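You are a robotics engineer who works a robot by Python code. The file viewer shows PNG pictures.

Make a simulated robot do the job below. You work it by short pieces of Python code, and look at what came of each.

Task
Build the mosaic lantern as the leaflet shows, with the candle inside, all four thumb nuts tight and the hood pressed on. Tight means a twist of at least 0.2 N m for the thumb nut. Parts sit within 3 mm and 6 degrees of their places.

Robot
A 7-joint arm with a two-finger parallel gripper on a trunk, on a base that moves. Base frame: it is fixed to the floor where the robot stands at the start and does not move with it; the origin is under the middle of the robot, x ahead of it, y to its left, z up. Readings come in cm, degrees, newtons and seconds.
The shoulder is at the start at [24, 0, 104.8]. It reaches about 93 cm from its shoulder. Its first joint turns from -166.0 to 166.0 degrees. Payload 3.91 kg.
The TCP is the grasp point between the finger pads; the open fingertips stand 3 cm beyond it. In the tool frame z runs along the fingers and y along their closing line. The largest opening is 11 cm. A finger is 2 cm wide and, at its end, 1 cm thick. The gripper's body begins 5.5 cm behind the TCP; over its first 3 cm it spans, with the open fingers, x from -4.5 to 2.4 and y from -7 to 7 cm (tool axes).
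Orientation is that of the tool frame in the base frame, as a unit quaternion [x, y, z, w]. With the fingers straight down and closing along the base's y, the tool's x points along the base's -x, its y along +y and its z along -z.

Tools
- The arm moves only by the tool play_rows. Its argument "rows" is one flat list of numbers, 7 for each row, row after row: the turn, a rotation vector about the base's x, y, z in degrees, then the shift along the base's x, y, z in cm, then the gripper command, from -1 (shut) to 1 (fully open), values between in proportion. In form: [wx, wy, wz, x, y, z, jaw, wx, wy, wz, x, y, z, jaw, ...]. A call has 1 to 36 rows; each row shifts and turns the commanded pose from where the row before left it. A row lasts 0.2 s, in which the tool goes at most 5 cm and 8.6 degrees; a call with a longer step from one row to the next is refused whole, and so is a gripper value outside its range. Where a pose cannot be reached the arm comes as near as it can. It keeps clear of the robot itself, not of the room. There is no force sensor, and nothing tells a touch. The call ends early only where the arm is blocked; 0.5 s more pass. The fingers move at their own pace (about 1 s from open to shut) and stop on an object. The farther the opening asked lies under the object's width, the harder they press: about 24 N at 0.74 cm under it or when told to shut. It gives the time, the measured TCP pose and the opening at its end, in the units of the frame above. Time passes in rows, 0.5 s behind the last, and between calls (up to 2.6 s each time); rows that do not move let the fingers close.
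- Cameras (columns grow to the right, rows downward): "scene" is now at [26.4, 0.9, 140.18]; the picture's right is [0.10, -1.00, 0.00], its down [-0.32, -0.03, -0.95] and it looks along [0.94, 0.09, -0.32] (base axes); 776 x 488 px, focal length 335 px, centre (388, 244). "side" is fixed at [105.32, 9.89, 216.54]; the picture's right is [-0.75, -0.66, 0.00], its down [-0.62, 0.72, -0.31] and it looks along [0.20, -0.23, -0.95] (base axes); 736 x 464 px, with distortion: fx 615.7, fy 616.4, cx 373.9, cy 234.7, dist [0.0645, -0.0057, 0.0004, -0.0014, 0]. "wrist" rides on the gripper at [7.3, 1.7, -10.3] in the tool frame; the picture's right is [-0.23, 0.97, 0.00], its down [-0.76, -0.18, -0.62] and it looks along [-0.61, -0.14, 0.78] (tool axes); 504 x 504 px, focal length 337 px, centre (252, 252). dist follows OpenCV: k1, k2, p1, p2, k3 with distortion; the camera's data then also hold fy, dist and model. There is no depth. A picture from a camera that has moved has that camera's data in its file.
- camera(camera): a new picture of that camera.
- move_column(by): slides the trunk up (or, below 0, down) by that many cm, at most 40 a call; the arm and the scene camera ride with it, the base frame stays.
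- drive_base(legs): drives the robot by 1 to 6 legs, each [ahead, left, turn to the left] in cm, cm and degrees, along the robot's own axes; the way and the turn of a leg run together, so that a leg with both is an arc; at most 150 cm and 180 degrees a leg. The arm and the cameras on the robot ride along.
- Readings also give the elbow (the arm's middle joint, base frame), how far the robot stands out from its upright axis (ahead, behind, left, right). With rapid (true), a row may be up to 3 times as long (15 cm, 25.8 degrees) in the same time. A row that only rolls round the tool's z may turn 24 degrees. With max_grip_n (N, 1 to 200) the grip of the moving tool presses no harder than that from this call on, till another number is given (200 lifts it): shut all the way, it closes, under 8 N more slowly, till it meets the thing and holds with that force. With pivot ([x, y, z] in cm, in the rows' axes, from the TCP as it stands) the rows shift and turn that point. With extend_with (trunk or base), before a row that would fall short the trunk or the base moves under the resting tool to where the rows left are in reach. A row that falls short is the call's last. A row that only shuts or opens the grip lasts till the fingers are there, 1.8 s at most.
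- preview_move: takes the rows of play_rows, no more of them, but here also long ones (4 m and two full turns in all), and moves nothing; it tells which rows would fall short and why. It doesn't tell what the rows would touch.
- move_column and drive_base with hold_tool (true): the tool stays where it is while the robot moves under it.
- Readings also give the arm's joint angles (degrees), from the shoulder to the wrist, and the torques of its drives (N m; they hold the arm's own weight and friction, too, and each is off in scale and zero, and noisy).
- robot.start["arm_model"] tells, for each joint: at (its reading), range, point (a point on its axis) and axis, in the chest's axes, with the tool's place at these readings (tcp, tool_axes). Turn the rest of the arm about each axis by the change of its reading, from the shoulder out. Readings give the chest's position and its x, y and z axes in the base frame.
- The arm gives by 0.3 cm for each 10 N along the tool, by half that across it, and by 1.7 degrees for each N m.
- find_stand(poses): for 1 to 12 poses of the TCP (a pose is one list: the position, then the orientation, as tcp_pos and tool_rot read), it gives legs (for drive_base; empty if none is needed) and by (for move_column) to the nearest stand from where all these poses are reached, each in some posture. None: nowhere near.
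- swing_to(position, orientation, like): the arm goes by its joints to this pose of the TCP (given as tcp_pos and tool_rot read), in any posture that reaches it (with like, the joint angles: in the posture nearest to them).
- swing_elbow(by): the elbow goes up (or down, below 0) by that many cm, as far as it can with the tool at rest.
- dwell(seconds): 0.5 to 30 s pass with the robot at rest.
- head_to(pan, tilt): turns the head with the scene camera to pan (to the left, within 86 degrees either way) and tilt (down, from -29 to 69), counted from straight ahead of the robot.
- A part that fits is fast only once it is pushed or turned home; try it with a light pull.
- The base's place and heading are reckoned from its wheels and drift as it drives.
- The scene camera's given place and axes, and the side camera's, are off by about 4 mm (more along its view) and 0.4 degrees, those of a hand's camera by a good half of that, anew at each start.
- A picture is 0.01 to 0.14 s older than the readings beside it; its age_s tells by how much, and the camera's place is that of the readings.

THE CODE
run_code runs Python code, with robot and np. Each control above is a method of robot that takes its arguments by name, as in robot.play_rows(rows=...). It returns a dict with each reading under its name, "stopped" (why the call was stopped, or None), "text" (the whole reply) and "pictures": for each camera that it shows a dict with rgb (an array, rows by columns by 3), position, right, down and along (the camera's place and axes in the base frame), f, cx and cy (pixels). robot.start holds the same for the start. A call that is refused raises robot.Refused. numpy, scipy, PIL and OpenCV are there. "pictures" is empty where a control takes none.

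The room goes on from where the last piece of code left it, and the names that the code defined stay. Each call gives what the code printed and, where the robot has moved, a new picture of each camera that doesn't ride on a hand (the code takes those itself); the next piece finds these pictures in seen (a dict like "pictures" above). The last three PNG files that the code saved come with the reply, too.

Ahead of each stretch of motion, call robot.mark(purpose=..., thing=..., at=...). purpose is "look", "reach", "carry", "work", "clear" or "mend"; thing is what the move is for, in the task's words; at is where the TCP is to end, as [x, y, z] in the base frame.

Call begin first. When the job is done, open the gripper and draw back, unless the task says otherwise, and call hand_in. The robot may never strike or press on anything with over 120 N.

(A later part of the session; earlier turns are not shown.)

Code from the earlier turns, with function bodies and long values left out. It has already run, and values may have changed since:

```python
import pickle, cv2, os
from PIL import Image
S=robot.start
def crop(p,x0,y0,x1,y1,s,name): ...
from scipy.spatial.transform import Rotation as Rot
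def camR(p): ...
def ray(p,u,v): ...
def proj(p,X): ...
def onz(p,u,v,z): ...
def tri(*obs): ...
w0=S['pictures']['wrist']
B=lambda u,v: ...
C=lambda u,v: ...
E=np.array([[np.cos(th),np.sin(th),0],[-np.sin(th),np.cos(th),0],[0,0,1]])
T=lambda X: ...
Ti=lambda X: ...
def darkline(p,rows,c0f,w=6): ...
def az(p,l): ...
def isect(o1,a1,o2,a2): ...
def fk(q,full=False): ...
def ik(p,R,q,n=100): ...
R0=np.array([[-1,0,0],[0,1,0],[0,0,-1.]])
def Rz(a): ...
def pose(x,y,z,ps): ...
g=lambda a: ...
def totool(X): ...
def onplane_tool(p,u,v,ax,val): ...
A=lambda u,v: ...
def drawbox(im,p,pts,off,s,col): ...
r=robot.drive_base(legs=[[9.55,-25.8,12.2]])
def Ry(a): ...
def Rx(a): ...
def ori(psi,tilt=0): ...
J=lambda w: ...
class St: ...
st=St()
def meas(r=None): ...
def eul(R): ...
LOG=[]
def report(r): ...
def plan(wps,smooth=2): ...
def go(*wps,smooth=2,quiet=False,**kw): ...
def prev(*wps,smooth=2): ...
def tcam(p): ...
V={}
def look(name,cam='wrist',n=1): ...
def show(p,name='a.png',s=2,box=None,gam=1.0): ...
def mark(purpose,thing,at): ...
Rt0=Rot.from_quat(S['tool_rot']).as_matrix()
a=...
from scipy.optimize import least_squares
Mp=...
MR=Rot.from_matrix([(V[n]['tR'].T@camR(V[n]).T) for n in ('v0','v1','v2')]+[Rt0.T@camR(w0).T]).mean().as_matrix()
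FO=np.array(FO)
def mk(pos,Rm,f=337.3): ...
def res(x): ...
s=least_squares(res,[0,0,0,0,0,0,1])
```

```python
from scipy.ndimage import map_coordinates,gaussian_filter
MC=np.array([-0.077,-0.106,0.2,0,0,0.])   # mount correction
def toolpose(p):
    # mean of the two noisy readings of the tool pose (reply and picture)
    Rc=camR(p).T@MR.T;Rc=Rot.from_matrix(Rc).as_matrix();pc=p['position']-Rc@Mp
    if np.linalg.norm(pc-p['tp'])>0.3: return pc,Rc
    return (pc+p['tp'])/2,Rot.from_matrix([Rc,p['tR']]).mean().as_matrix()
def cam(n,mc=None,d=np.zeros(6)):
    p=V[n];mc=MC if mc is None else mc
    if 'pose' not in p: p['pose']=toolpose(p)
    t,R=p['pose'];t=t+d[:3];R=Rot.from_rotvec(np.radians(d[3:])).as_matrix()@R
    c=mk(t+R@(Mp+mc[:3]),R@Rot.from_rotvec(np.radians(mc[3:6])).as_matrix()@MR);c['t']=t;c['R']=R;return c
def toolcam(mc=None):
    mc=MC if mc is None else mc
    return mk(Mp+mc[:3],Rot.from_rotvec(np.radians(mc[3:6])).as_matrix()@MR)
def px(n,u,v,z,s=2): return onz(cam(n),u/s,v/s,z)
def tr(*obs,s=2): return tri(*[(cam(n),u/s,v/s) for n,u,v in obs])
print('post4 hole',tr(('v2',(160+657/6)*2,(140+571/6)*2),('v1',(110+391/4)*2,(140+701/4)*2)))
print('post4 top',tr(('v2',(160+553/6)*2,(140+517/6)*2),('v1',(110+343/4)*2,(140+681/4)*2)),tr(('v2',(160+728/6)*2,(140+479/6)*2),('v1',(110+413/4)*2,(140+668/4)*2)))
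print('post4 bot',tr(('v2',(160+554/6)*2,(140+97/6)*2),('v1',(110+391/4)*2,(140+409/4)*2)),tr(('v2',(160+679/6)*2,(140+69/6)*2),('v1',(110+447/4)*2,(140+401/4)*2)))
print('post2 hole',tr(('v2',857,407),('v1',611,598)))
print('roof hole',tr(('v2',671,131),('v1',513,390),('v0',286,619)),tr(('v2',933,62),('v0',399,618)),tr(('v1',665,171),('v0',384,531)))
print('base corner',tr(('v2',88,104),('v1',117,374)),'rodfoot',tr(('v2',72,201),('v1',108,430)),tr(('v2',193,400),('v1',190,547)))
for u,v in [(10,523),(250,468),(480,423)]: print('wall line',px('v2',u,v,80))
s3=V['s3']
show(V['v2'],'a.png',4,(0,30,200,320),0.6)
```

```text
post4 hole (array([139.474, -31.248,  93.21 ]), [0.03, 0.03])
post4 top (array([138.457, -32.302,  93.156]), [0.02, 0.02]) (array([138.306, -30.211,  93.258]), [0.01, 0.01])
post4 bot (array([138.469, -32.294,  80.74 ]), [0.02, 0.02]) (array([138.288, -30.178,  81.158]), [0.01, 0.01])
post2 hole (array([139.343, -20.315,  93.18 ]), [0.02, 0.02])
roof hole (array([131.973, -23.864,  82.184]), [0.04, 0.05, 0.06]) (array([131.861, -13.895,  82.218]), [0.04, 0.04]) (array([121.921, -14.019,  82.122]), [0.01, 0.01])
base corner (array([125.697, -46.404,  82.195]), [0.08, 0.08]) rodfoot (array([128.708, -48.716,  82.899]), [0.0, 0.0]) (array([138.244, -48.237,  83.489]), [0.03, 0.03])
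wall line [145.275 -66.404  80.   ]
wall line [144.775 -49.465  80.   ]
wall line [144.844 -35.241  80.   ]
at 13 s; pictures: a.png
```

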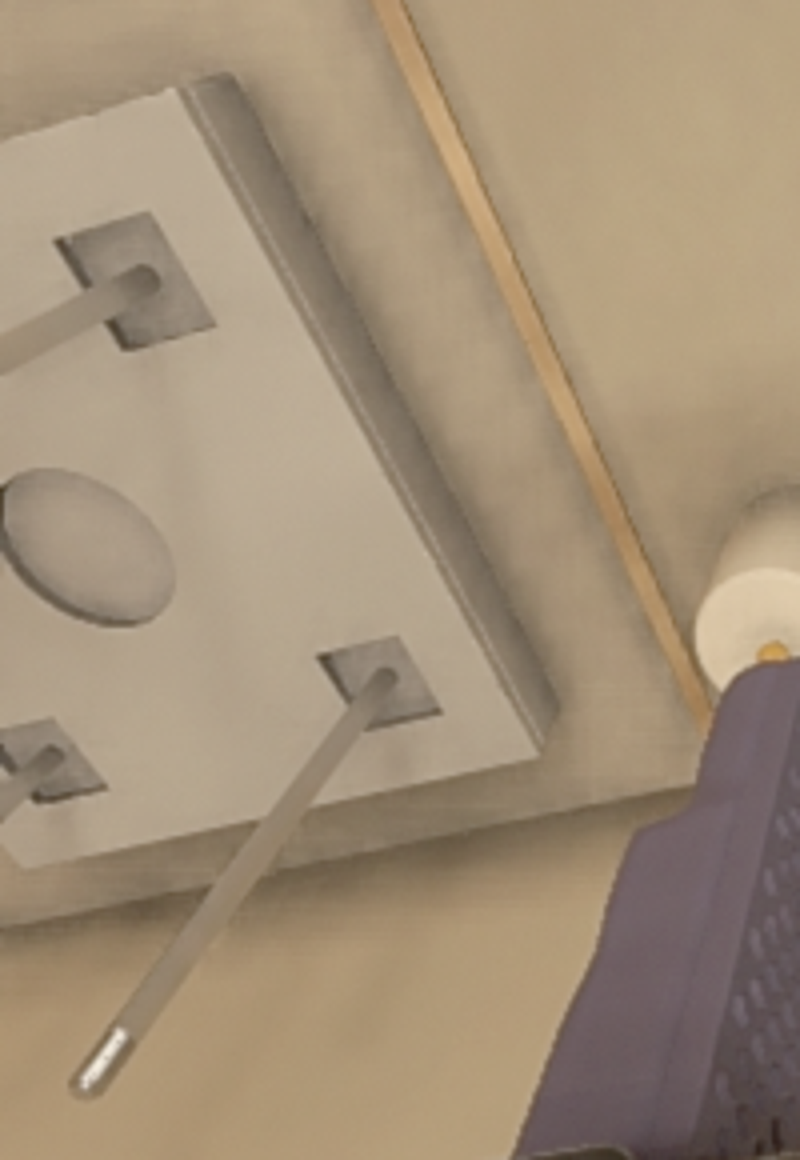

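```python
def gmask(n):
    p=V[n]
    if 'mask' not in p:
        m=np.zeros((504,504),np.uint8);c=toolcam();h=p['w']/2
        cv2.fillPoly(m,[np.array([[0,346],[504,267],[504,504],[0,504]])],1)
        for sg in(-1,1):
            for z0,z1,t in((2.9,0.3,1.0),(0.6,-5.5,1.5)):
                pts=[(x,sg*(h+y),z) for x in(-1.05,1.05) for y in(0,t) for z in(z0,z1)]
                cv2.fillConvexPoly(m,cv2.convexHull(proj(c,pts).round().astype(np.int32)),1)
        p['mask']=cv2.dilate(m,np.ones((5,5),np.uint8))
    return p['mask']
def sm(n):
    p=V[n]
    if 'sm' not in p: p['sm']=np.stack([gaussian_filter(np.sqrt(p['rgb'][...,i].astype(float))*16,0.6) for i in range(3)])
    return p['sm']
def seg(A,B,n=8,t0=0.1,t1=0.9):
    A=np.array(A,float);B=np.array(B,float);t=np.linspace(t0,t1,n)[:,None];P=A+(B-A)*t
    return np.stack([P,P+(B-A)/np.linalg.norm(B-A)*0.02],1)
def circ(C,r,n=16,a0=0,a1=360,R=np.eye(3)):
    a=np.radians(np.linspace(a0,a1,n,endpoint=(a1-a0<360)));f=lambda a:np.array(C)+r*np.c_[np.cos(a),np.sin(a),0*a]@R.T
    return np.stack([f(a),f(a+0.02)],1)
def cyl(c,A,B,r,n=12,t0=0.05,t1=0.95):
    A=np.array(A,float);B=np.array(B,float);s=np.cross(B-A,A-c['position']);s/=np.linalg.norm(s)
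    return np.concatenate([seg(A+s*r,B+s*r,n,t0,t1),seg(A-s*r,B-s*r,n,t0,t1)])
def search(n,c,S_,rad,thr=2.5,usemask=True):
    u=proj(c,S_[:,0]);t=proj(c,S_[:,1])-u;t/=np.linalg.norm(t,axis=1)[:,None]+1e-12;nn=np.c_[-t[:,1],t[:,0]]
    H,W=V[n]['rgb'].shape[:2]
    k=np.arange(-rad-0.5,rad+0.51,0.25);im=sm(n);prof=0
    for dt in(-1,0,1):
        q=u[:,None]+k[None,:,None]*nn[:,None]+dt*t[:,None]
        prof=prof+np.stack([map_coordinates(im[i],[q[...,1]-.5,q[...,0]-.5],order=1,mode='nearest') for i in range(3)],-1)/3
    gr=np.linalg.norm(prof[:,4:]-prof[:,:-4],axis=2);kk=k[2:-2]
    i=np.argmax(gr*np.exp(-0.5*(kk/(1.2*rad))**2),1);ok=(i>0)&(i<len(kk)-1)&(gr[np.arange(len(i)),i]>thr)
    off=np.zeros(len(i))
    for j in np.where(ok)[0]:
        lo,hi=max(0,i[j]-4),min(len(kk),i[j]+5);w=np.clip(gr[j,lo:hi]-0.6*gr[j,i[j]],0,None);off[j]=(w*kk[lo:hi]).sum()/w.sum()
    ok&=(u[:,0]>2)&(u[:,0]<W-2)&(u[:,1]>2)&(u[:,1]<H-2)
    if usemask and W==504:
        ui=np.clip(u.astype(int),0,503);ok&=gmask(n)[ui[:,1],ui[:,0]]==0
    return u+off[:,None]*nn,nn,ok
def fit(model,x0,sig,views,rads=(4,3,2,1.5),freeposes=True,freemount=False,extra=None,psig=(0.035,0.06),verbose=True,usemask=True,sigpx=0.5):
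    """model(x(dict),view,cam)->samples; x0,sig dicts"""
    keys=[k for k in x0 if sig.get(k,0)>0];nk=len(keys)
    z0=np.array([x0[k] for k in keys],float);sg=np.array([sig[k] for k in keys],float)
    if freemount: z0=np.r_[z0,MC];sg=np.r_[sg,[0.2]*3,[0.25]*3]
    nm=len(z0)
    if freeposes:
        z0=np.r_[z0,np.zeros(6*len(views))];sg=np.r_[sg,np.tile([psig[0]]*3+[psig[1]]*3,len(views))]
    def un(z):
        x=dict(x0);x.update(zip(keys,z[:nk]));mc=z[nk:nm] if freemount else MC
        return x,mc,[cam(v,mc,z[nm+6*i:nm+6*i+6] if freeposes else np.zeros(6)) for i,v in enumerate(views)]
    z=z0.copy()
    for rad in rads:
        x,mc,cs=un(z);obs=[search(v,c,model(x,v,c),rad,usemask=usemask) for v,c in zip(views,cs)]
        def f(z):
            x,mc,cs=un(z);o=[]
            for v,c,(q,nn,ok) in zip(views,cs,obs):
                e=((proj(c,model(x,v,c)[:,0])-q)*nn).sum(1)[ok]/(sigpx*max(1,rad/2))
                o.append(np.sign(e)*np.sqrt(np.log1p(e*e)))
            o.append((z-z0)/sg)
            if extra: o.append(extra(x,mc))
            return np.concatenate(o)
        s=least_squares(f,z,x_scale=sg,max_nfev=15);z=s.x
    x,mc,cs=un(z);sd=np.sqrt(np.diag(np.linalg.inv(s.jac.T@s.jac)))
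    if verbose:
        print('  '.join('%s=%.3f(%.3f)'%(k,x[k],sd[i]) for i,k in enumerate(keys)))
        if freemount: print('mount',mc,sd[nk:nm])
        for i,(v,c,(q,nn,ok)) in enumerate(zip(views,cs,obs)):
            e=((proj(c,model(x,v,c)[:,0])-q)*nn).sum(1)[ok];print('  ',v,'n',ok.sum(),'/',len(ok),'med|e| %.2f'%np.median(np.abs(e)),z[nm+6*i:nm+6*i+6] if freeposes else '')
    fit.last=dict(zip(views,zip(cs,obs)));fit.mc=mc
    return x
def overlay(n,c,S_,name='a.png',s=3,box=None,gam=0.7,ok=None):
    a=V[n]['rgb'];box=box or (0,0,a.shape[1],min(a.shape[0],350) if a.shape[1]==504 else a.shape[0])
    a=(255*(a/255.)**gam).astype(np.uint8)
    im=np.array(Image.fromarray(a).crop(box).resize((int((box[2]-box[0])*s),int((box[3]-box[1])*s)),Image.BICUBIC))
    P=S_[:,0] if np.ndim(S_)==3 else np.array(S_)
    for i,u in enumerate((proj(c,P)-box[:2])*s):
        if abs(u).max()<5000: cv2.circle(im,(int(u[0]*16-8),int(u[1]*16-8)),26,(255,0,0) if ok is None or ok[i] else (0,0,255),-1,cv2.LINE_AA,4)
    Image.fromarray(im).save(name)
def ov(model,x,n,name='a.png',**kw):
    c,(q,nn,ok)=fit.last[n];overlay(n,c,model(x,n,c),name,ok=ok,**kw)
def sq(C,R,hx,hy,z,n=6,sides=(0,1,2,3),t0=0.12,t1=0.88):
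    c=[np.array(C)+R@np.array([a*hx,b*hy,z]) for a,b in((-1,-1),(-1,1),(1,1),(1,-1))]
    return np.concatenate([seg(c[i],c[(i+1)%4],n,t0,t1) for i in sides])
def m_post(c,C,R,a,H,top=True):
    """C: top centre; visible edges of a square post"""
    C=np.array(C,float);o=R.T@(c['position']-C);out=[]
    if top: out+=[sq(C,R,a,a,0,2,t0=0.14,t1=0.86),circ(C,0.325,8,R=R)]
    return out,o
def m_base(x,c,tips=True):
    R=Rz(x['byaw']);C=np.array([x['bx'],x['by'],x['bz']]);o=[]
    for a in(-1,1):
        for b in(-1,1):
            P=C+R@np.array([a*x['pitch'],b*x['pitch'],0])
            o.append(sq(P,R,x['hs'],x['hs'],0,4,t0=0.15,t1=0.85))
            o.append(cyl(c,P+[0,0,0.5],P+[0,0,x['rh']-0.3],x['rr'],14))
    o.append(circ(C,x['cr'],16))
    return o
def model1(x,n,c):
    o=[]
    for i in range(1,5):
        if n=='v0':break
        C=np.array([x['px%d'%i],x['py%d'%i],x['pz']]);R=Rz(x['pa%d'%i]);a=x['a']
        if n=='v2' and i==3:
            o.append(seg(C+R@[-a,-a,-x['ph']],C+R@[-a,a,-x['ph']],4,.15,.85));continue
        o+=[sq(C,R,a,a,0,2,t0=0.14,t1=0.86),circ(C,x['hr'],8)]
        o.append(seg(C+R@[-a,-a,-x['ph']],C+R@[-a,a,-x['ph']],2,.14,.86))
        oc=R.T@(c['position']-C)
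        if 'sil%s%d'%(n,i) not in st.__dict__: st.__dict__['sil%s%d'%(n,i)]=[(-1,-1),(-1,1)]+([(1,1)] if oc[1]>a+0.8 else [])+([(1,-1)] if oc[1]<-a-0.8 else [])
        for sx,sy in st.__dict__['sil%s%d'%(n,i)]: o.append(seg(C+R@[sx*a,sy*a,0],C+R@[sx*a,sy*a,-x['ph']],8))
    R=Rz(x['ra']);C=np.array([x['rx'],x['ry'],x['rz']])
    o.append(sq(C,R,x['rs'],x['rs'],0,10,sides={'v0':(2,),'v1':(0,2,3),'v2':(2,3)}[n]))
    for a in(-1,1):
        for b in(-1,1): o.append(circ(C+R@[a*x['pitch'],b*x['pitch'],0],x['rhr'],8))
    if n!='v0': o+=m_base(x,c)
    return np.concatenate(o)
x0=dict(pz=93.2,ph=12.4,a=1.0,hr=0.325,ra=-0.7,rx=126.94,ry=-18.95,rz=82.18,rs=6.5,rhr=0.36,pitch=5.0,bx=133.7,by=-53.9,bz=82.5,byaw=0,hs=1.1,rh=14.4,rr=0.25,cr=1.8)
for i,y in zip((1,2,3,4),(-14.85,-20.3,-25.8,-31.25)): x0.update({'px%d'%i:139.4,'py%d'%i:y,'pa%d'%i:0})
for uv in [(55,239),(150,211),(216,326),(124,351),(317,656),(398,635),(442,714),(52,718),(108,790)]: print(onz(cam('v2'),uv[0]/4,30+uv[1]/4,82.5))
for k,n in zip('abc',('v0','v1','v2')): overlay(n,cam(n),model1(x0,n,cam(n)),k+'.png',s=2.5)
```

```text
[127.583 -50.268  82.5  ]
[127.561 -48.004  82.5  ]
[129.902 -48.005  82.5  ]
[129.913 -50.281  82.5  ]
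[137.659 -50.197  82.5  ]
[137.585 -47.892  82.5  ]
[139.942 -47.922  82.5  ]
[137.734 -57.971  82.5  ]
[140.078 -57.98   82.5  ]
at 13 s; pictures: a.png, b.png, c.png
```

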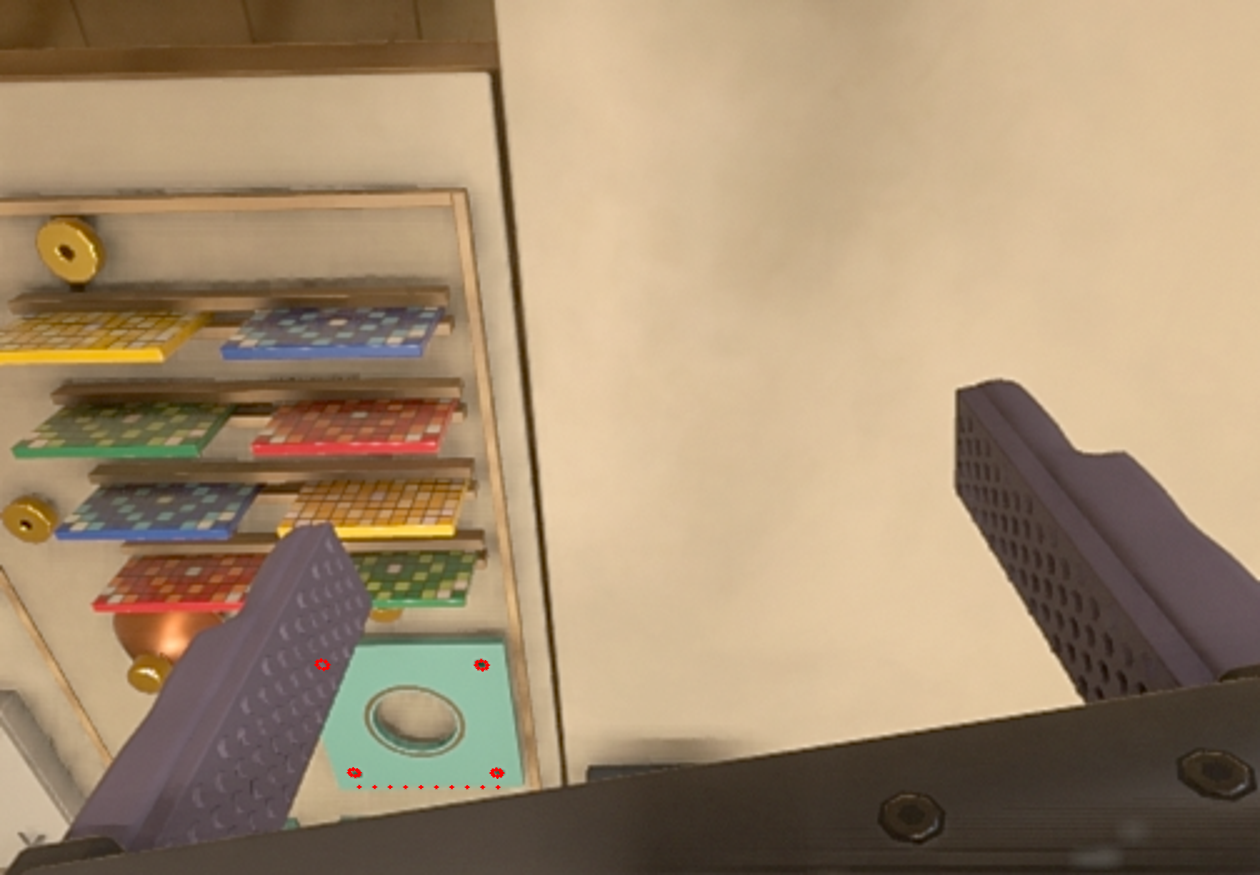

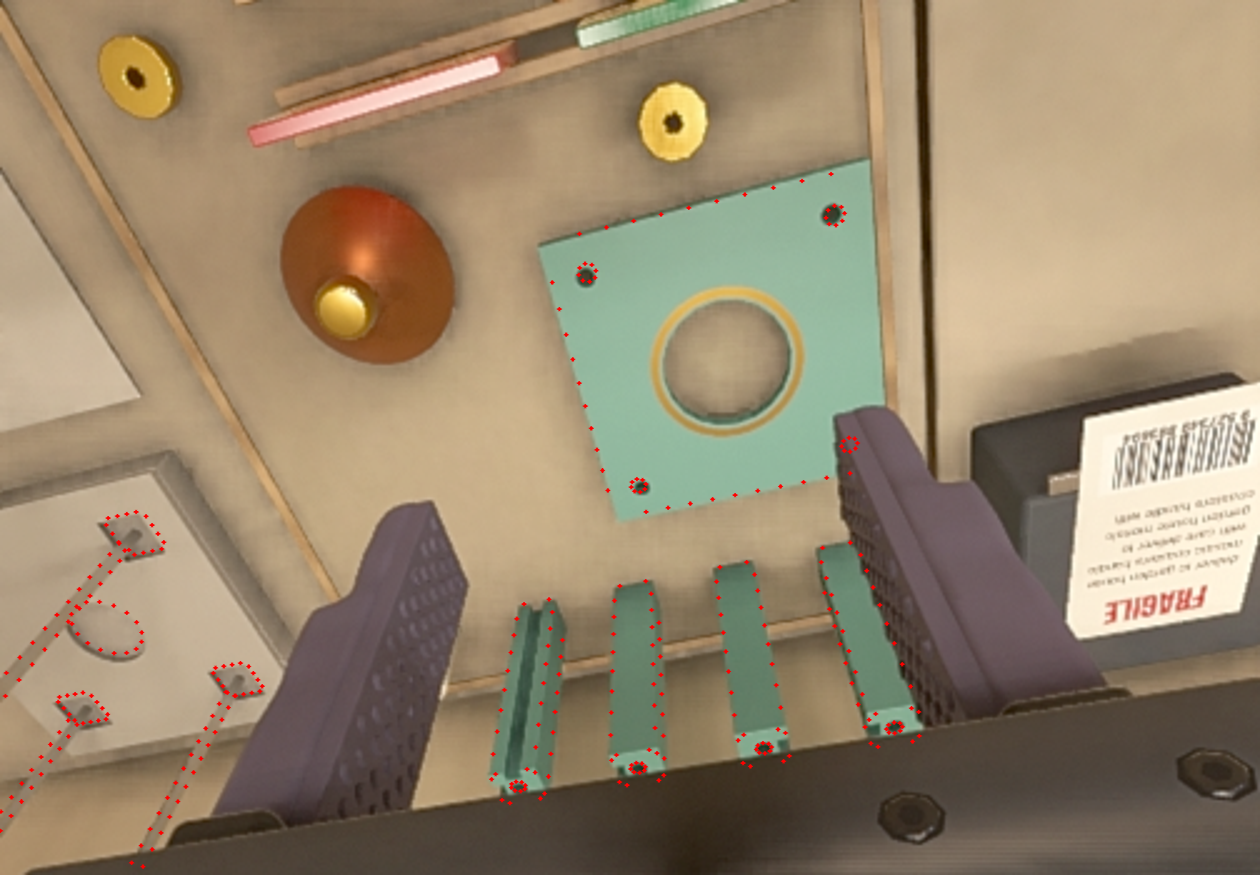

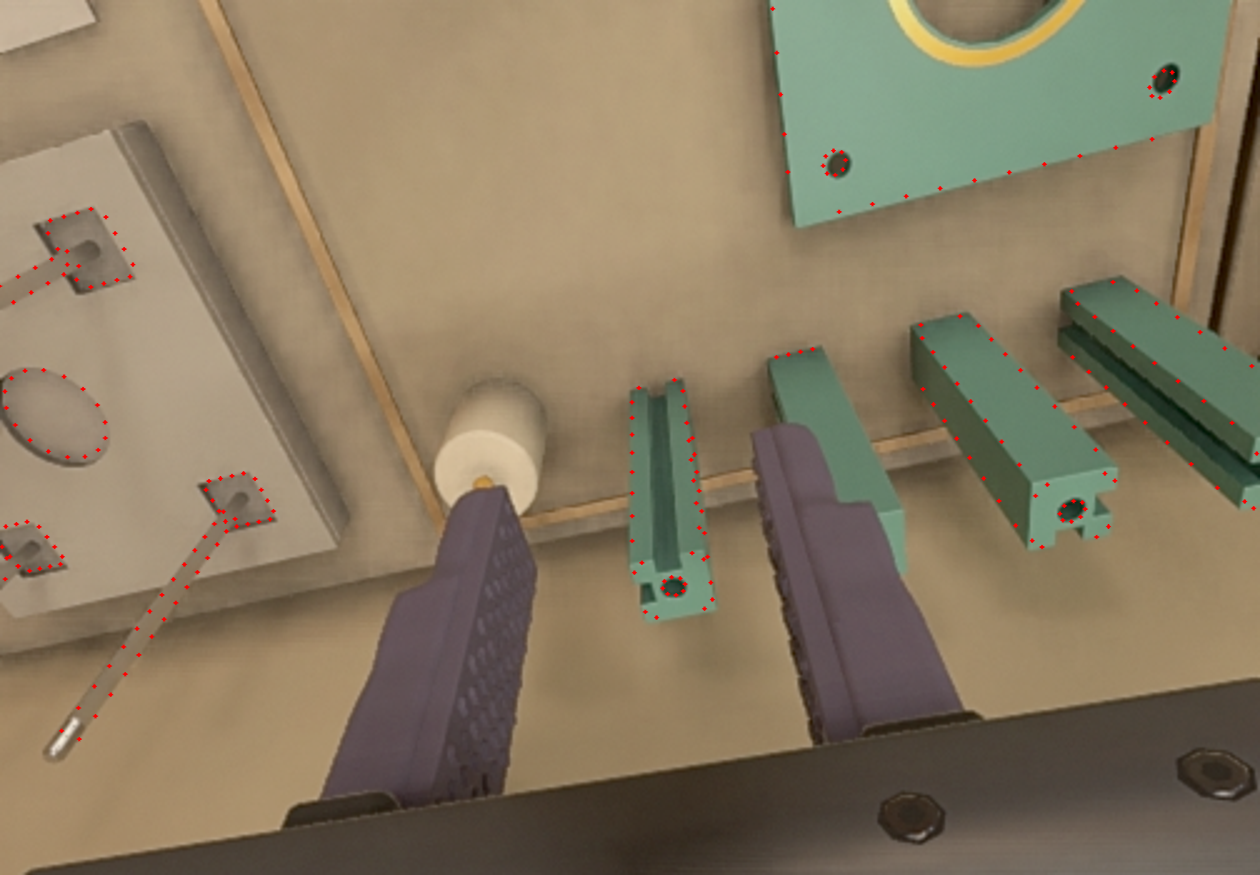

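```python
x0.update(bx=133.78,by=-54.1,byaw=0.5,hs=1.15,a=1.05,cr=1.85,rh=14.6)
sig={k:0.5 for k in x0};sig.update({k:3 for k in x0 if k[:2] in('pa','ra') or k=='byaw'});sig['rh']=0;sig['pitch']=0.05
def fing(x,mc):
    return (proj(toolcam(mc),np.c_[FO[:,0]*x['fw'],FO[:,1],[x['fz']]*len(FO)])-FO[:,2:]).ravel()/0.7
x0.update(fw=0.92,fz=2.9);sig.update(fw=0.1,fz=0.15)
X1=fit(model1,x0,sig,['v0','v1','v2'],rads=(3,2,1.5,1.5),freemount=True,extra=fing)
ov(model1,X1,'v2','a.png',s=2.5)
c=fit.last['v2'][0]
for z in(96.8,97,97.2): print(onz(c,86/4,30+1090/4,z))
for u,v in [(10,523),(250,468),(480,423)]: print('wall line',onz(c,u/2,v/2,X1['pz']-X1['ph']-0.3))
l1=darkline(s3,range(160,200,4),lambda v:776-(v-158)*1.3,w=5) if False else None
show(s3,'b.png',5,(290,130,500,260),0.6)
```

```text
pz=93.041(0.123)  ph=12.472(0.051)  a=1.078(0.005)  hr=0.333(0.010)  ra=0.654(0.113)  rx=126.894(0.042)  ry=-18.956(0.035)  rz=82.092(0.131)  rs=6.568(0.016)  rhr=0.352(0.007)  pitch=4.984(0.012)  bx=133.753(0.066)  by=-53.986(0.077)  bz=82.628(0.139)  byaw=0.773(0.105)  hs=1.175(0.007)  rr=0.290(0.005)  cr=2.028(0.014)  px1=139.306(0.060)  py1=-14.835(0.047)  pa1=1.114(0.443)  px2=139.381(0.058)  py2=-20.308(0.040)  pa2=0.784(0.447)  px3=139.428(0.063)  py3=-25.789(0.041)  pa3=0.302(0.851)  px4=139.505(0.060)  py4=-31.276(0.040)  pa4=0.195(0.464)  fw=0.904(0.011)  fz=2.880(0.112)
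mount [-0.142 -0.097  0.214  0.035  0.217  0.011] [0.024 0.021 0.113 0.06  0.062 0.079]
   v0 n 30 / 42 med|e| 0.19 [ 0.007 -0.004  0.008 -0.012 -0.027  0.001]
   v1 n 264 / 414 med|e| 0.08 [-0.015  0.009  0.005  0.017  0.03  -0.041]
   v2 n 237 / 374 med|e| 0.09 [ 0.009 -0.006 -0.013 -0.003  0.01   0.039]
[138.613 -48.799  96.8  ]
[138.45  -48.558  97.   ]
[138.287 -48.316  97.2  ]
wall line [145.028 -66.026  80.268]
wall line [144.519 -49.26   80.268]
wall line [144.575 -35.188  80.268]
at 13 s; pictures: a.png, b.png
```

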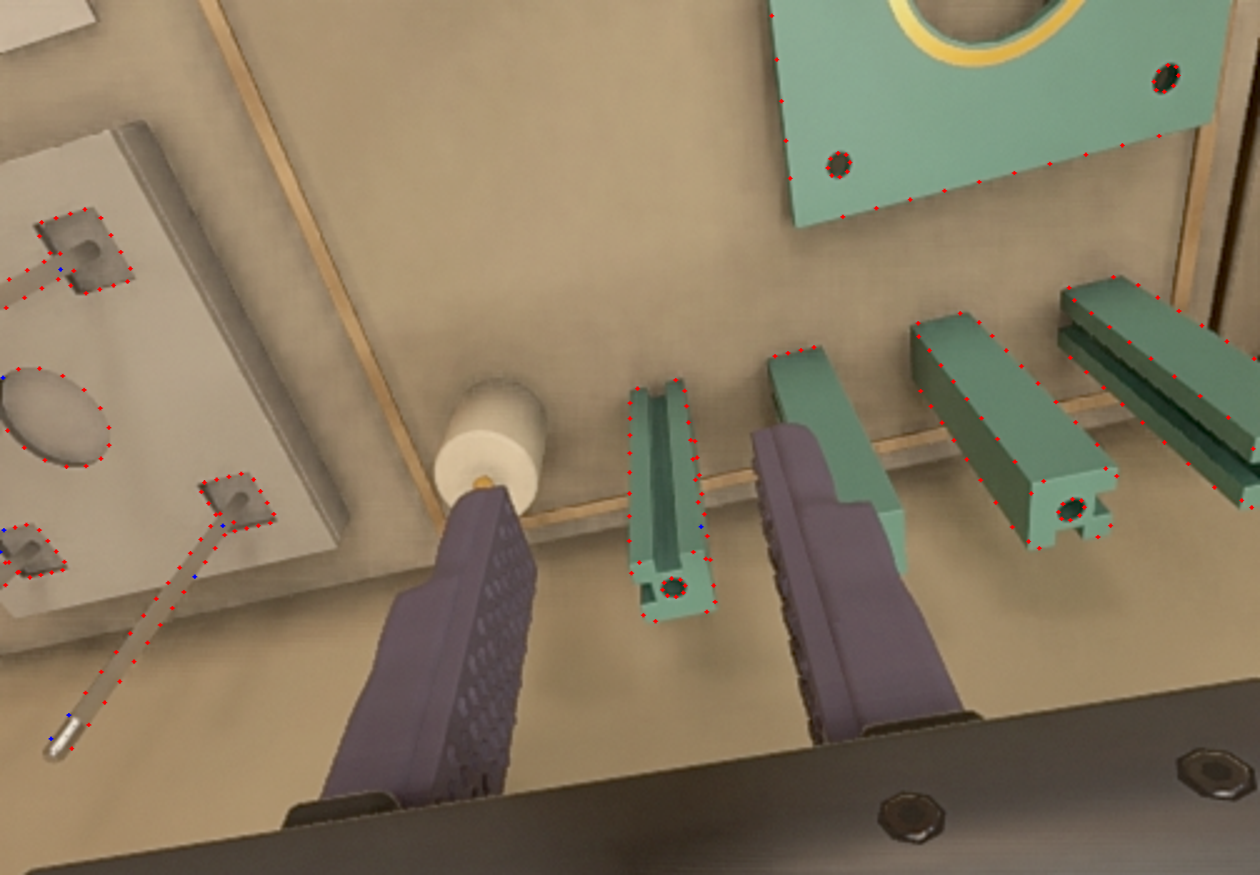

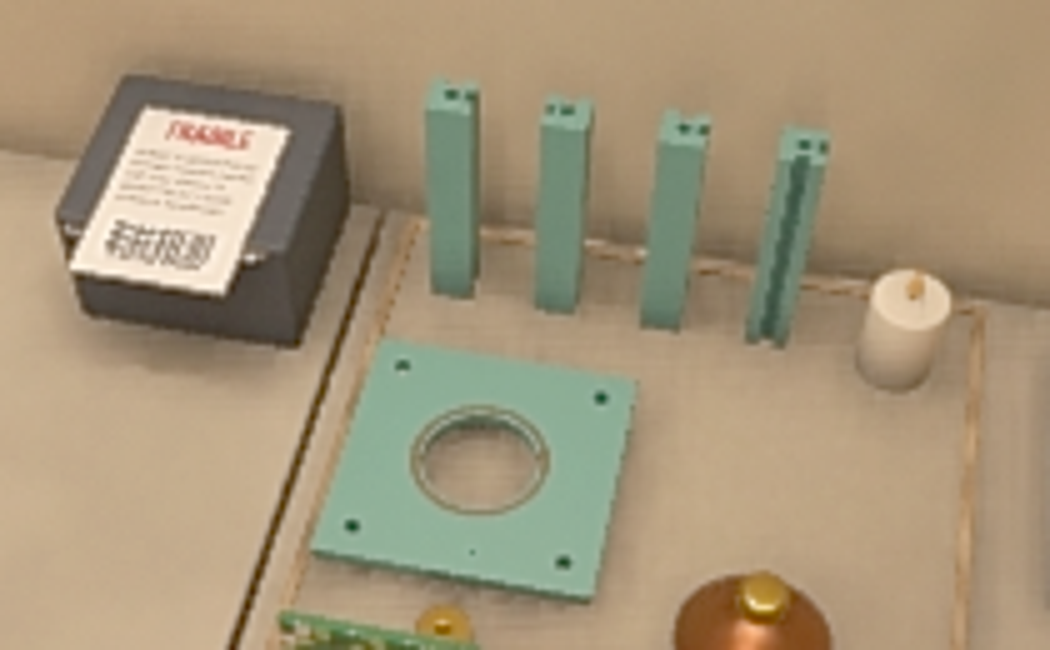

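```python
MC=fit.mc.copy()
go(dict(p=np.array([139.5,-31.28,97.8])+[0.15,-0.1,0.15],R=ori(0.6),v=12))
show(look('v3'),'a.png')
print(cam('v3')['t'],eul(cam('v3')['R']))
```

```text
t 14.5 tcp [139.58 -31.48  97.8 ] eul [ 0.56 -0.11  0.01] err [-0.07 -0.1  -0.15] [ 0.01  0.11 -0.04] w 4.21 stop None
    q [-23.2, 97.6, 97.0, 75.2, 80.7, 85.3, 141.0] tq [-1.12, 18.87, -8.9, -0.42, -0.08, 0.02, -0.21] elb [109.3 -11.8 120.9] chest z 116.41
[139.596 -31.403  97.787] [ 0.508 -0.13   0.04 ]
at 15 s; pictures: scene, side, a.png
```

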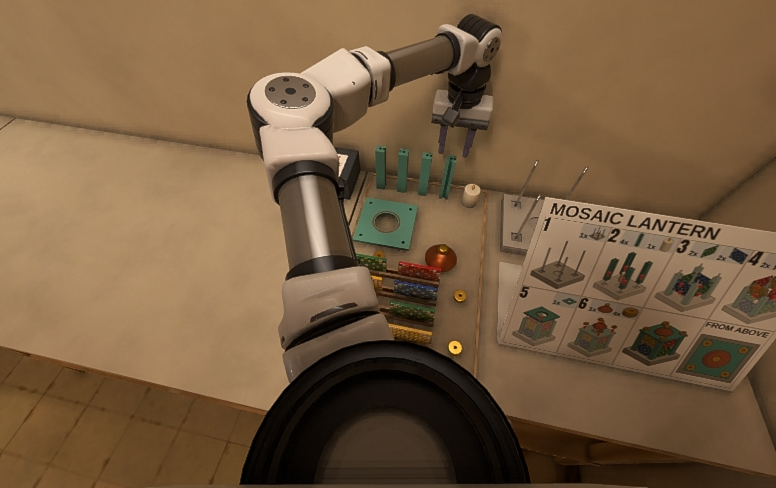

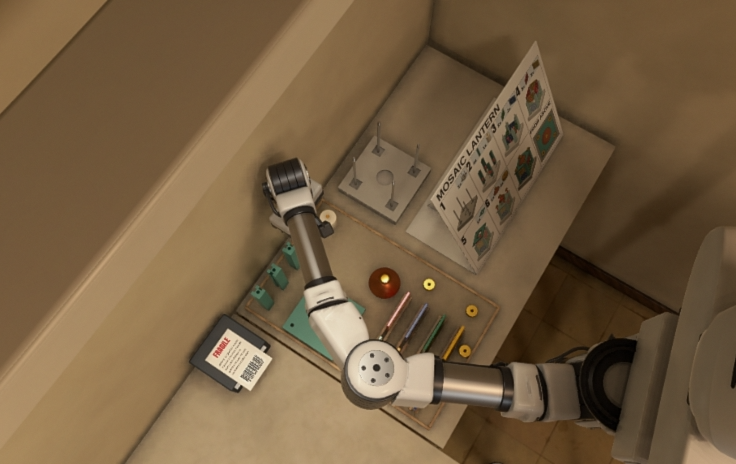

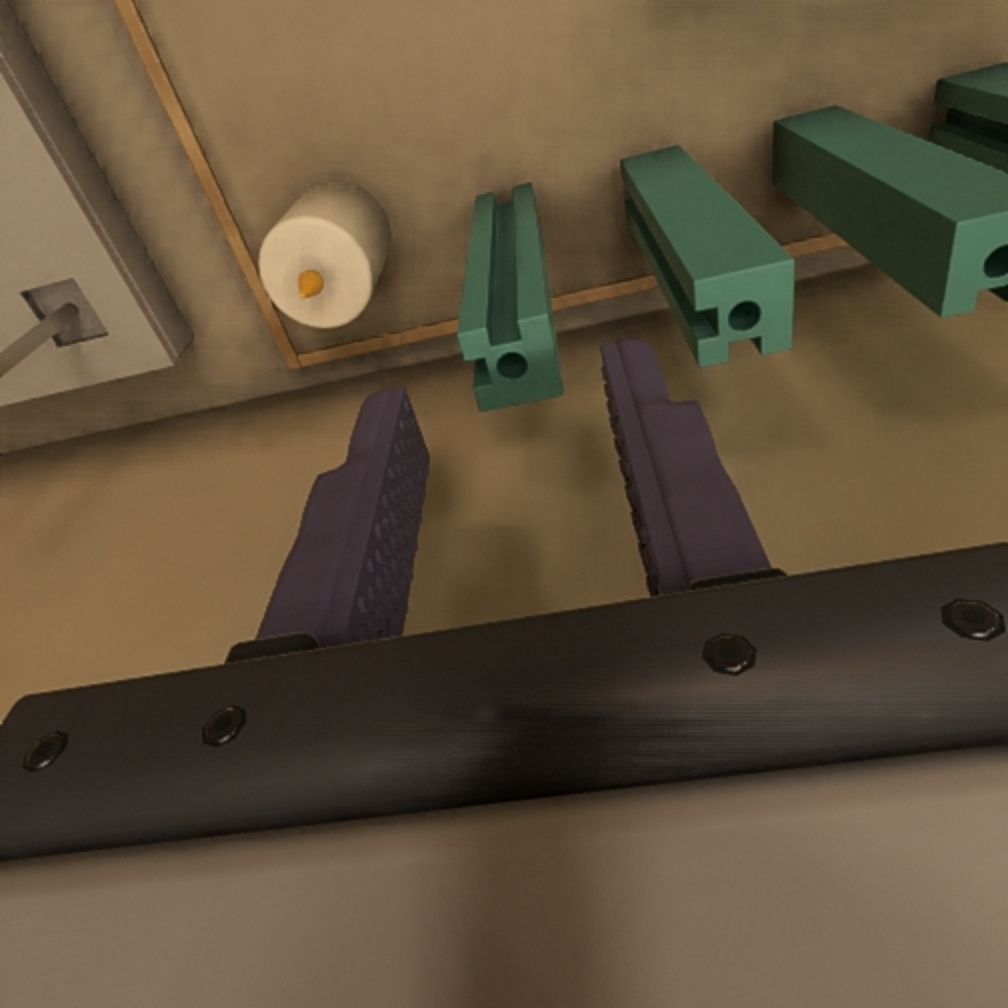

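```python
def m_candle(x,c):
    C=np.array([x['cx'],x['cy'],x['cz']]);return [circ(C,x['crr'],16),cyl(c,C,C-[0,0,4.5],x['crr'],4,0.1,0.6)]
def model2(x,n,c):
    o=[model1(x,n,c)]
    if n in('v2','v3'): o+=m_candle(x,c)
    return np.concatenate(o)
print(tr(('v2',390,381),('v3',316,272)),tr(('v2',348,380),('v3',260,262)))
C=tr(('v2',390,381),('v3',316,272))[0]
x0=dict(X1);x0.update(cx=C[0],cy=C[1],cz=C[2],crr=1.9,fz=2.9);sig.update(cx=.5,cy=.5,cz=.5,crr=.3)
X2=fit(model2,x0,sig,['v0','v1','v2','v3'],rads=(4,3,2,1.5,1.5),freemount=True,extra=fing,psig=(0.06,0.07))
ov(model2,X2,'v3','a.png',s=2.5)
def posecmp(views):
    for n in views:
        c=fit.last[n][0];p=V[n];Rc=Rot.from_matrix(camR(p).T@MR.T).as_matrix();pc=p['position']-Rc@Mp
        f=lambda R:np.degrees(Rot.from_matrix(R@c['R'].T).as_rotvec()).round(2)
        print(n,'fit',c['t'].round(2),'reply-fit',(p['tp']-c['t']).round(2),f(p['tR']),'pic-fit',(pc-c['t']).round(2),f(Rc),'cmd-fit',(p['cmd'][0]-c['t']).round(2),f(p['cmd'][1]))
posecmp(['v0','v1','v2','v3'])
```

```text
(array([138.618, -37.822,  85.168]), [0.05, 0.05]) (array([137.719, -39.277,  85.994]), [0.05, 0.05])
Traceback (most recent call last):
  File "code18", line 11, in <module>
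    X2=fit(model2,x0,sig,['v0','v1','v2','v3'],rads=(4,3,2,1.5,1.5),freemount=True,extra=fing,psig=(0.06,0.07))
  File "code15", line 55, in fit
    x,mc,cs=un(z);obs=[search(v,c,model(x,v,c),rad,usemask=usemask) for v,c in zip(views,cs)]
                                  ~~~~~^^^^^^^
  File "code18", line 5, in model2
    o=[model1(x,n,c)]
       ~~~~~~^^^^^^^
  File "code15", line 113, in model1
    o.append(sq(C,R,x['rs'],x['rs'],0,10,sides={'v0':(2,),'v1':(0,2,3),'v2':(2,3)}[n]))
                                               ~~~~~~~~~~~~~~~~~~~~~~~~~~~~~~~~~~~^^^
KeyError: 'v3'
at 15 s; pictures: none, as the robot has not moved
```

```python
VIS={}
def m_post(x,n,c,i,key=None):
    C=np.array([x['px%d'%i],x['py%d'%i],x['pz']]);R=Rz(x['pa%d'%i]);a=x['a']
    return m_postCR(c,C,R,a,x['ph'],x['hr'],(n,i))
def m_postCR(c,C,R,a,H,hr,key,top=True,bottom=True,t0=0.1,t1=0.9):
    if key not in VIS:
        oc=R.T@(c['position']-C);faces=[(ax,sg) for ax in(0,1) for sg in(-1,1) if oc[ax]*sg>1.1+0.5]
        cs=set()
        for ax,sg in faces:
            for t in(-1,1): cs.add((sg,t) if ax==0 else (t,sg))
        VIS[key]=(faces,sorted(cs))
    faces,cs=VIS[key];o=[]
    if top:o+=[sq(C,R,a,a,0,2,t0=0.14,t1=0.86),circ(C,hr,8,R=R)]
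    if bottom:
        for ax,sg in faces:
            A,B=[np.array([sg*a,t*a,-H]) if ax==0 else np.array([t*a,sg*a,-H]) for t in(-1,1)]
            o+=[seg(C+R@A,C+R@B,2,.1,.22),seg(C+R@A,C+R@B,2,.78,.9)]
    for sx,sy in cs: o.append(seg(C+R@[sx*a,sy*a,0],C+R@[sx*a,sy*a,-H],8,t0,t1))
    return o
def m_roof(x,sides):
    R=Rz(x['ra']);C=np.array([x['rx'],x['ry'],x['rz']]);o=[sq(C,R,x['rs'],x['rs'],0,10,sides=sides)]
    for a in(-1,1):
        for b in(-1,1): o.append(circ(C+R@[a*x['pitch'],b*x['pitch'],0],x['rhr'],8))
    return o
def model2(x,n,c):
    o=[]
    if n!='v0':
        for i in(1,2,3,4): o+=m_post(x,n,c,i)
        o+=m_base(x,c)
    if n!='v3':o+=m_roof(x,{'v0':(2,),'v1':(0,2,3),'v2':(2,3)}[n])
    if n in('v2','v3'): o+=m_candle(x,c)
    return np.concatenate(o)
x0.update(cz=85.4,cx=138.5)
X2=fit(model2,x0,sig,['v0','v1','v2','v3'],rads=(4,3,2,1.5,1.5),freemount=True,extra=fing,psig=(0.06,0.07))
ov(model2,X2,'v3','a.png',s=2.5)
def posecmp(views):
    for n in views:
        c=fit.last[n][0];p=V[n];Rc=Rot.from_matrix(camR(p).T@MR.T).as_matrix();pc=p['position']-Rc@Mp
        f=lambda R:np.degrees(Rot.from_matrix(R@c['R'].T).as_rotvec()).round(2)
        print(n,'fit',c['t'].round(2),'reply-fit',(p['tp']-c['t']).round(2),f(p['tR']),'pic-fit',(pc-c['t']).round(2),f(Rc),'cmd-fit',(p['cmd'][0]-c['t']).round(2),f(p['cmd'][1]))
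posecmp(['v0','v1','v2','v3'])
```

```text
pz=93.017(0.119)  ph=12.511(0.039)  a=1.083(0.004)  hr=0.347(0.005)  ra=0.652(0.116)  rx=126.917(0.045)  ry=-18.949(0.039)  rz=82.047(0.129)  rs=6.580(0.017)  rhr=0.352(0.007)  pitch=4.994(0.012)  bx=133.799(0.066)  by=-54.054(0.081)  bz=82.543(0.132)  byaw=0.790(0.108)  hs=1.178(0.007)  rr=0.292(0.005)  cr=2.031(0.014)  px1=139.362(0.059)  py1=-14.819(0.049)  pa1=1.009(0.369)  px2=139.426(0.057)  py2=-20.309(0.043)  pa2=0.790(0.263)  px3=139.489(0.057)  py3=-25.804(0.040)  pa3=0.514(0.291)  px4=139.554(0.058)  py4=-31.298(0.042)  pa4=0.239(0.347)  fw=0.904(0.011)  fz=2.884(0.110)  cx=138.609(0.066)  cy=-37.797(0.059)  cz=85.372(0.155)  crr=1.877(0.011)
mount [-0.145 -0.104  0.214  0.006  0.232  0.011] [0.023 0.019 0.111 0.05  0.054 0.085]
   v0 n 30 / 42 med|e| 0.20 [ 0.013 -0.003  0.019 -0.01  -0.028  0.006]
   v1 n 284 / 434 med|e| 0.09 [-0.013 -0.002  0.027  0.026  0.028 -0.039]
   v2 n 291 / 460 med|e| 0.11 [ 0.038 -0.031 -0.006  0.011  0.016  0.046]
   v3 n 178 / 396 med|e| 0.12 [-0.044  0.037 -0.037 -0.017 -0.014 -0.016]
v0 fit [ 94.98  -4.27 112.07] reply-fit [-0.03  0.01 -0.04] [ 0.02 -0.03 -0.04] pic-fit [0.01 0.   0.  ] [0.   0.09 0.03] cmd-fit [-0.03  0.01 -0.04] [ 0.02 -0.03 -0.04]
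v1 fit [119.85 -21.44 107.93] reply-fit [ 0.01 -0.04  0.01] [-0.04 -0.01  0.04] pic-fit [ 0.02  0.04 -0.06] [-0.01 -0.05  0.04] cmd-fit [ 0.15 -0.56  0.07] [0.08 0.09 0.05]
v2 fit [132.79 -30.89 102.79] reply-fit [-0.03  0.05  0.  ] [-0.01  0.03 -0.03] pic-fit [-0.05  0.02  0.01] [-0.01 -0.07 -0.06] cmd-fit [ 0.21 -0.11  0.21] [-0.02 -0.08 -0.02]
v3 fit [139.55 -31.37  97.75] reply-fit [ 0.03 -0.11  0.05] [-0.01 -0.    0.07] pic-fit [0.06 0.04 0.02] [ 0.05  0.03 -0.04] cmd-fit [ 0.1  -0.01  0.2 ] [-0.02 -0.12  0.11]
at 15 s; pictures: a.png
```

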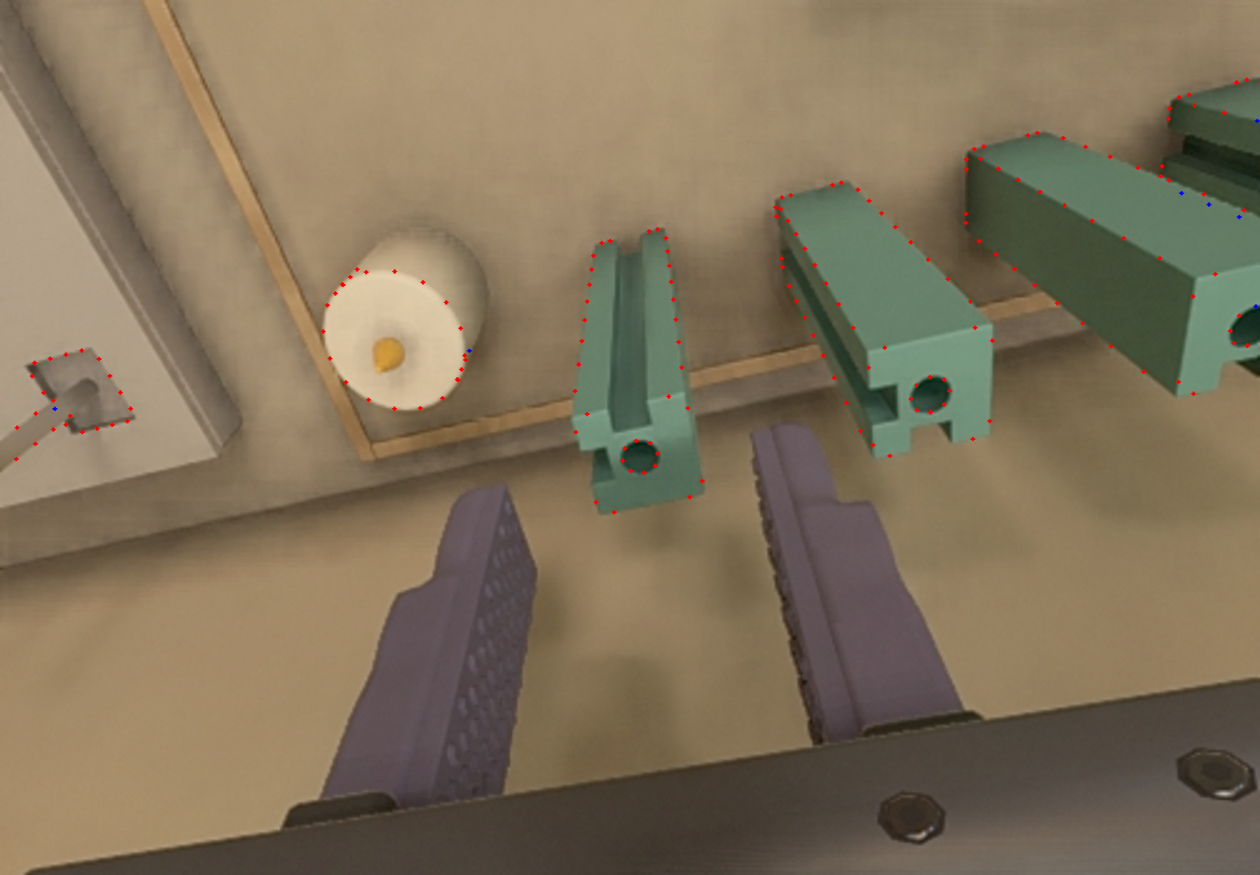

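```python
MC=fit.mc.copy();X=dict(X2)
def rodxy(a,b,x=None):
    x=x or X;return (np.array([x['bx'],x['by'],0])+Rz(x['byaw'])@np.array([a*x['pitch'],b*x['pitch'],0]))[:2]
c=fit.last['v3'][0]
off=st.p-c['t'];print(off)
off=np.array([0.05,-0.01,0.2])
g4=np.array([X['px4'],X['py4'],92.05])
go(dict(p=g4+off,jaw=J(3.4),v=9))
go(dict(jaw=-1),smooth=1)
look('v4')
rx,ry=rodxy(1,1)
mark('carry','post',[rx,ry,93.8])
go(dict(p=st.p+[0,0,7.5],v=12),dict(p=np.array([rx,-43,109.6])+off,v=16),dict(p=np.array([rx,ry,109.4])+off,R=ori(0.79),v=8))
show(look('v5'),'b.png',gam=0.7);show(V['v4'],'a.png',gam=0.7)
```

```text
[ 0.098 -0.014  0.2  ]
t 16.0 tcp [139.36 -31.33  92.33] eul [ 0.56 -0.    0.  ] err [-0.24 -0.03  0.08] [ 0.    0.   -0.04] w 3.42 stop None
    q [-23.2, 93.6, 100.1, 75.5, 84.0, 81.1, 140.6] tq [-0.96, 18.8, -8.95, -0.4, -0.08, 0.01, -0.15] elb [109.5 -11.6 117.9] chest z 116.42
t 17.0 tcp [139.37 -31.35  92.32] eul [ 0.56 -0.01 -0.11] err [-0.24 -0.05  0.07] [-0.11  0.01 -0.04] w 2.19 stop None
    q [-23.2, 93.5, 100.1, 75.6, 83.9, 81.1, 140.6] tq [-1.07, 19.54, -8.64, -0.61, 0.02, 0.27, -0.2] elb [109.5 -11.6 117.9] chest z 116.42
t 20.1 tcp [138.7  -48.56 109.68] eul [ 1.02 -0.01 -0.11] err [-0.08  0.44  0.08] [-0.11  0.01  0.23] w 2.19 stop None
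    q [-3.0, 105.8, 92.0, 64.4, 74.8, 95.0, 129.9] tq [0.08, 19.24, -7.93, -1.12, -0.11, 0.06, -0.23] elb [112.8 -23.8 126.4] chest z 116.41
at 20 s; pictures: scene, side, b.png, a.png
```

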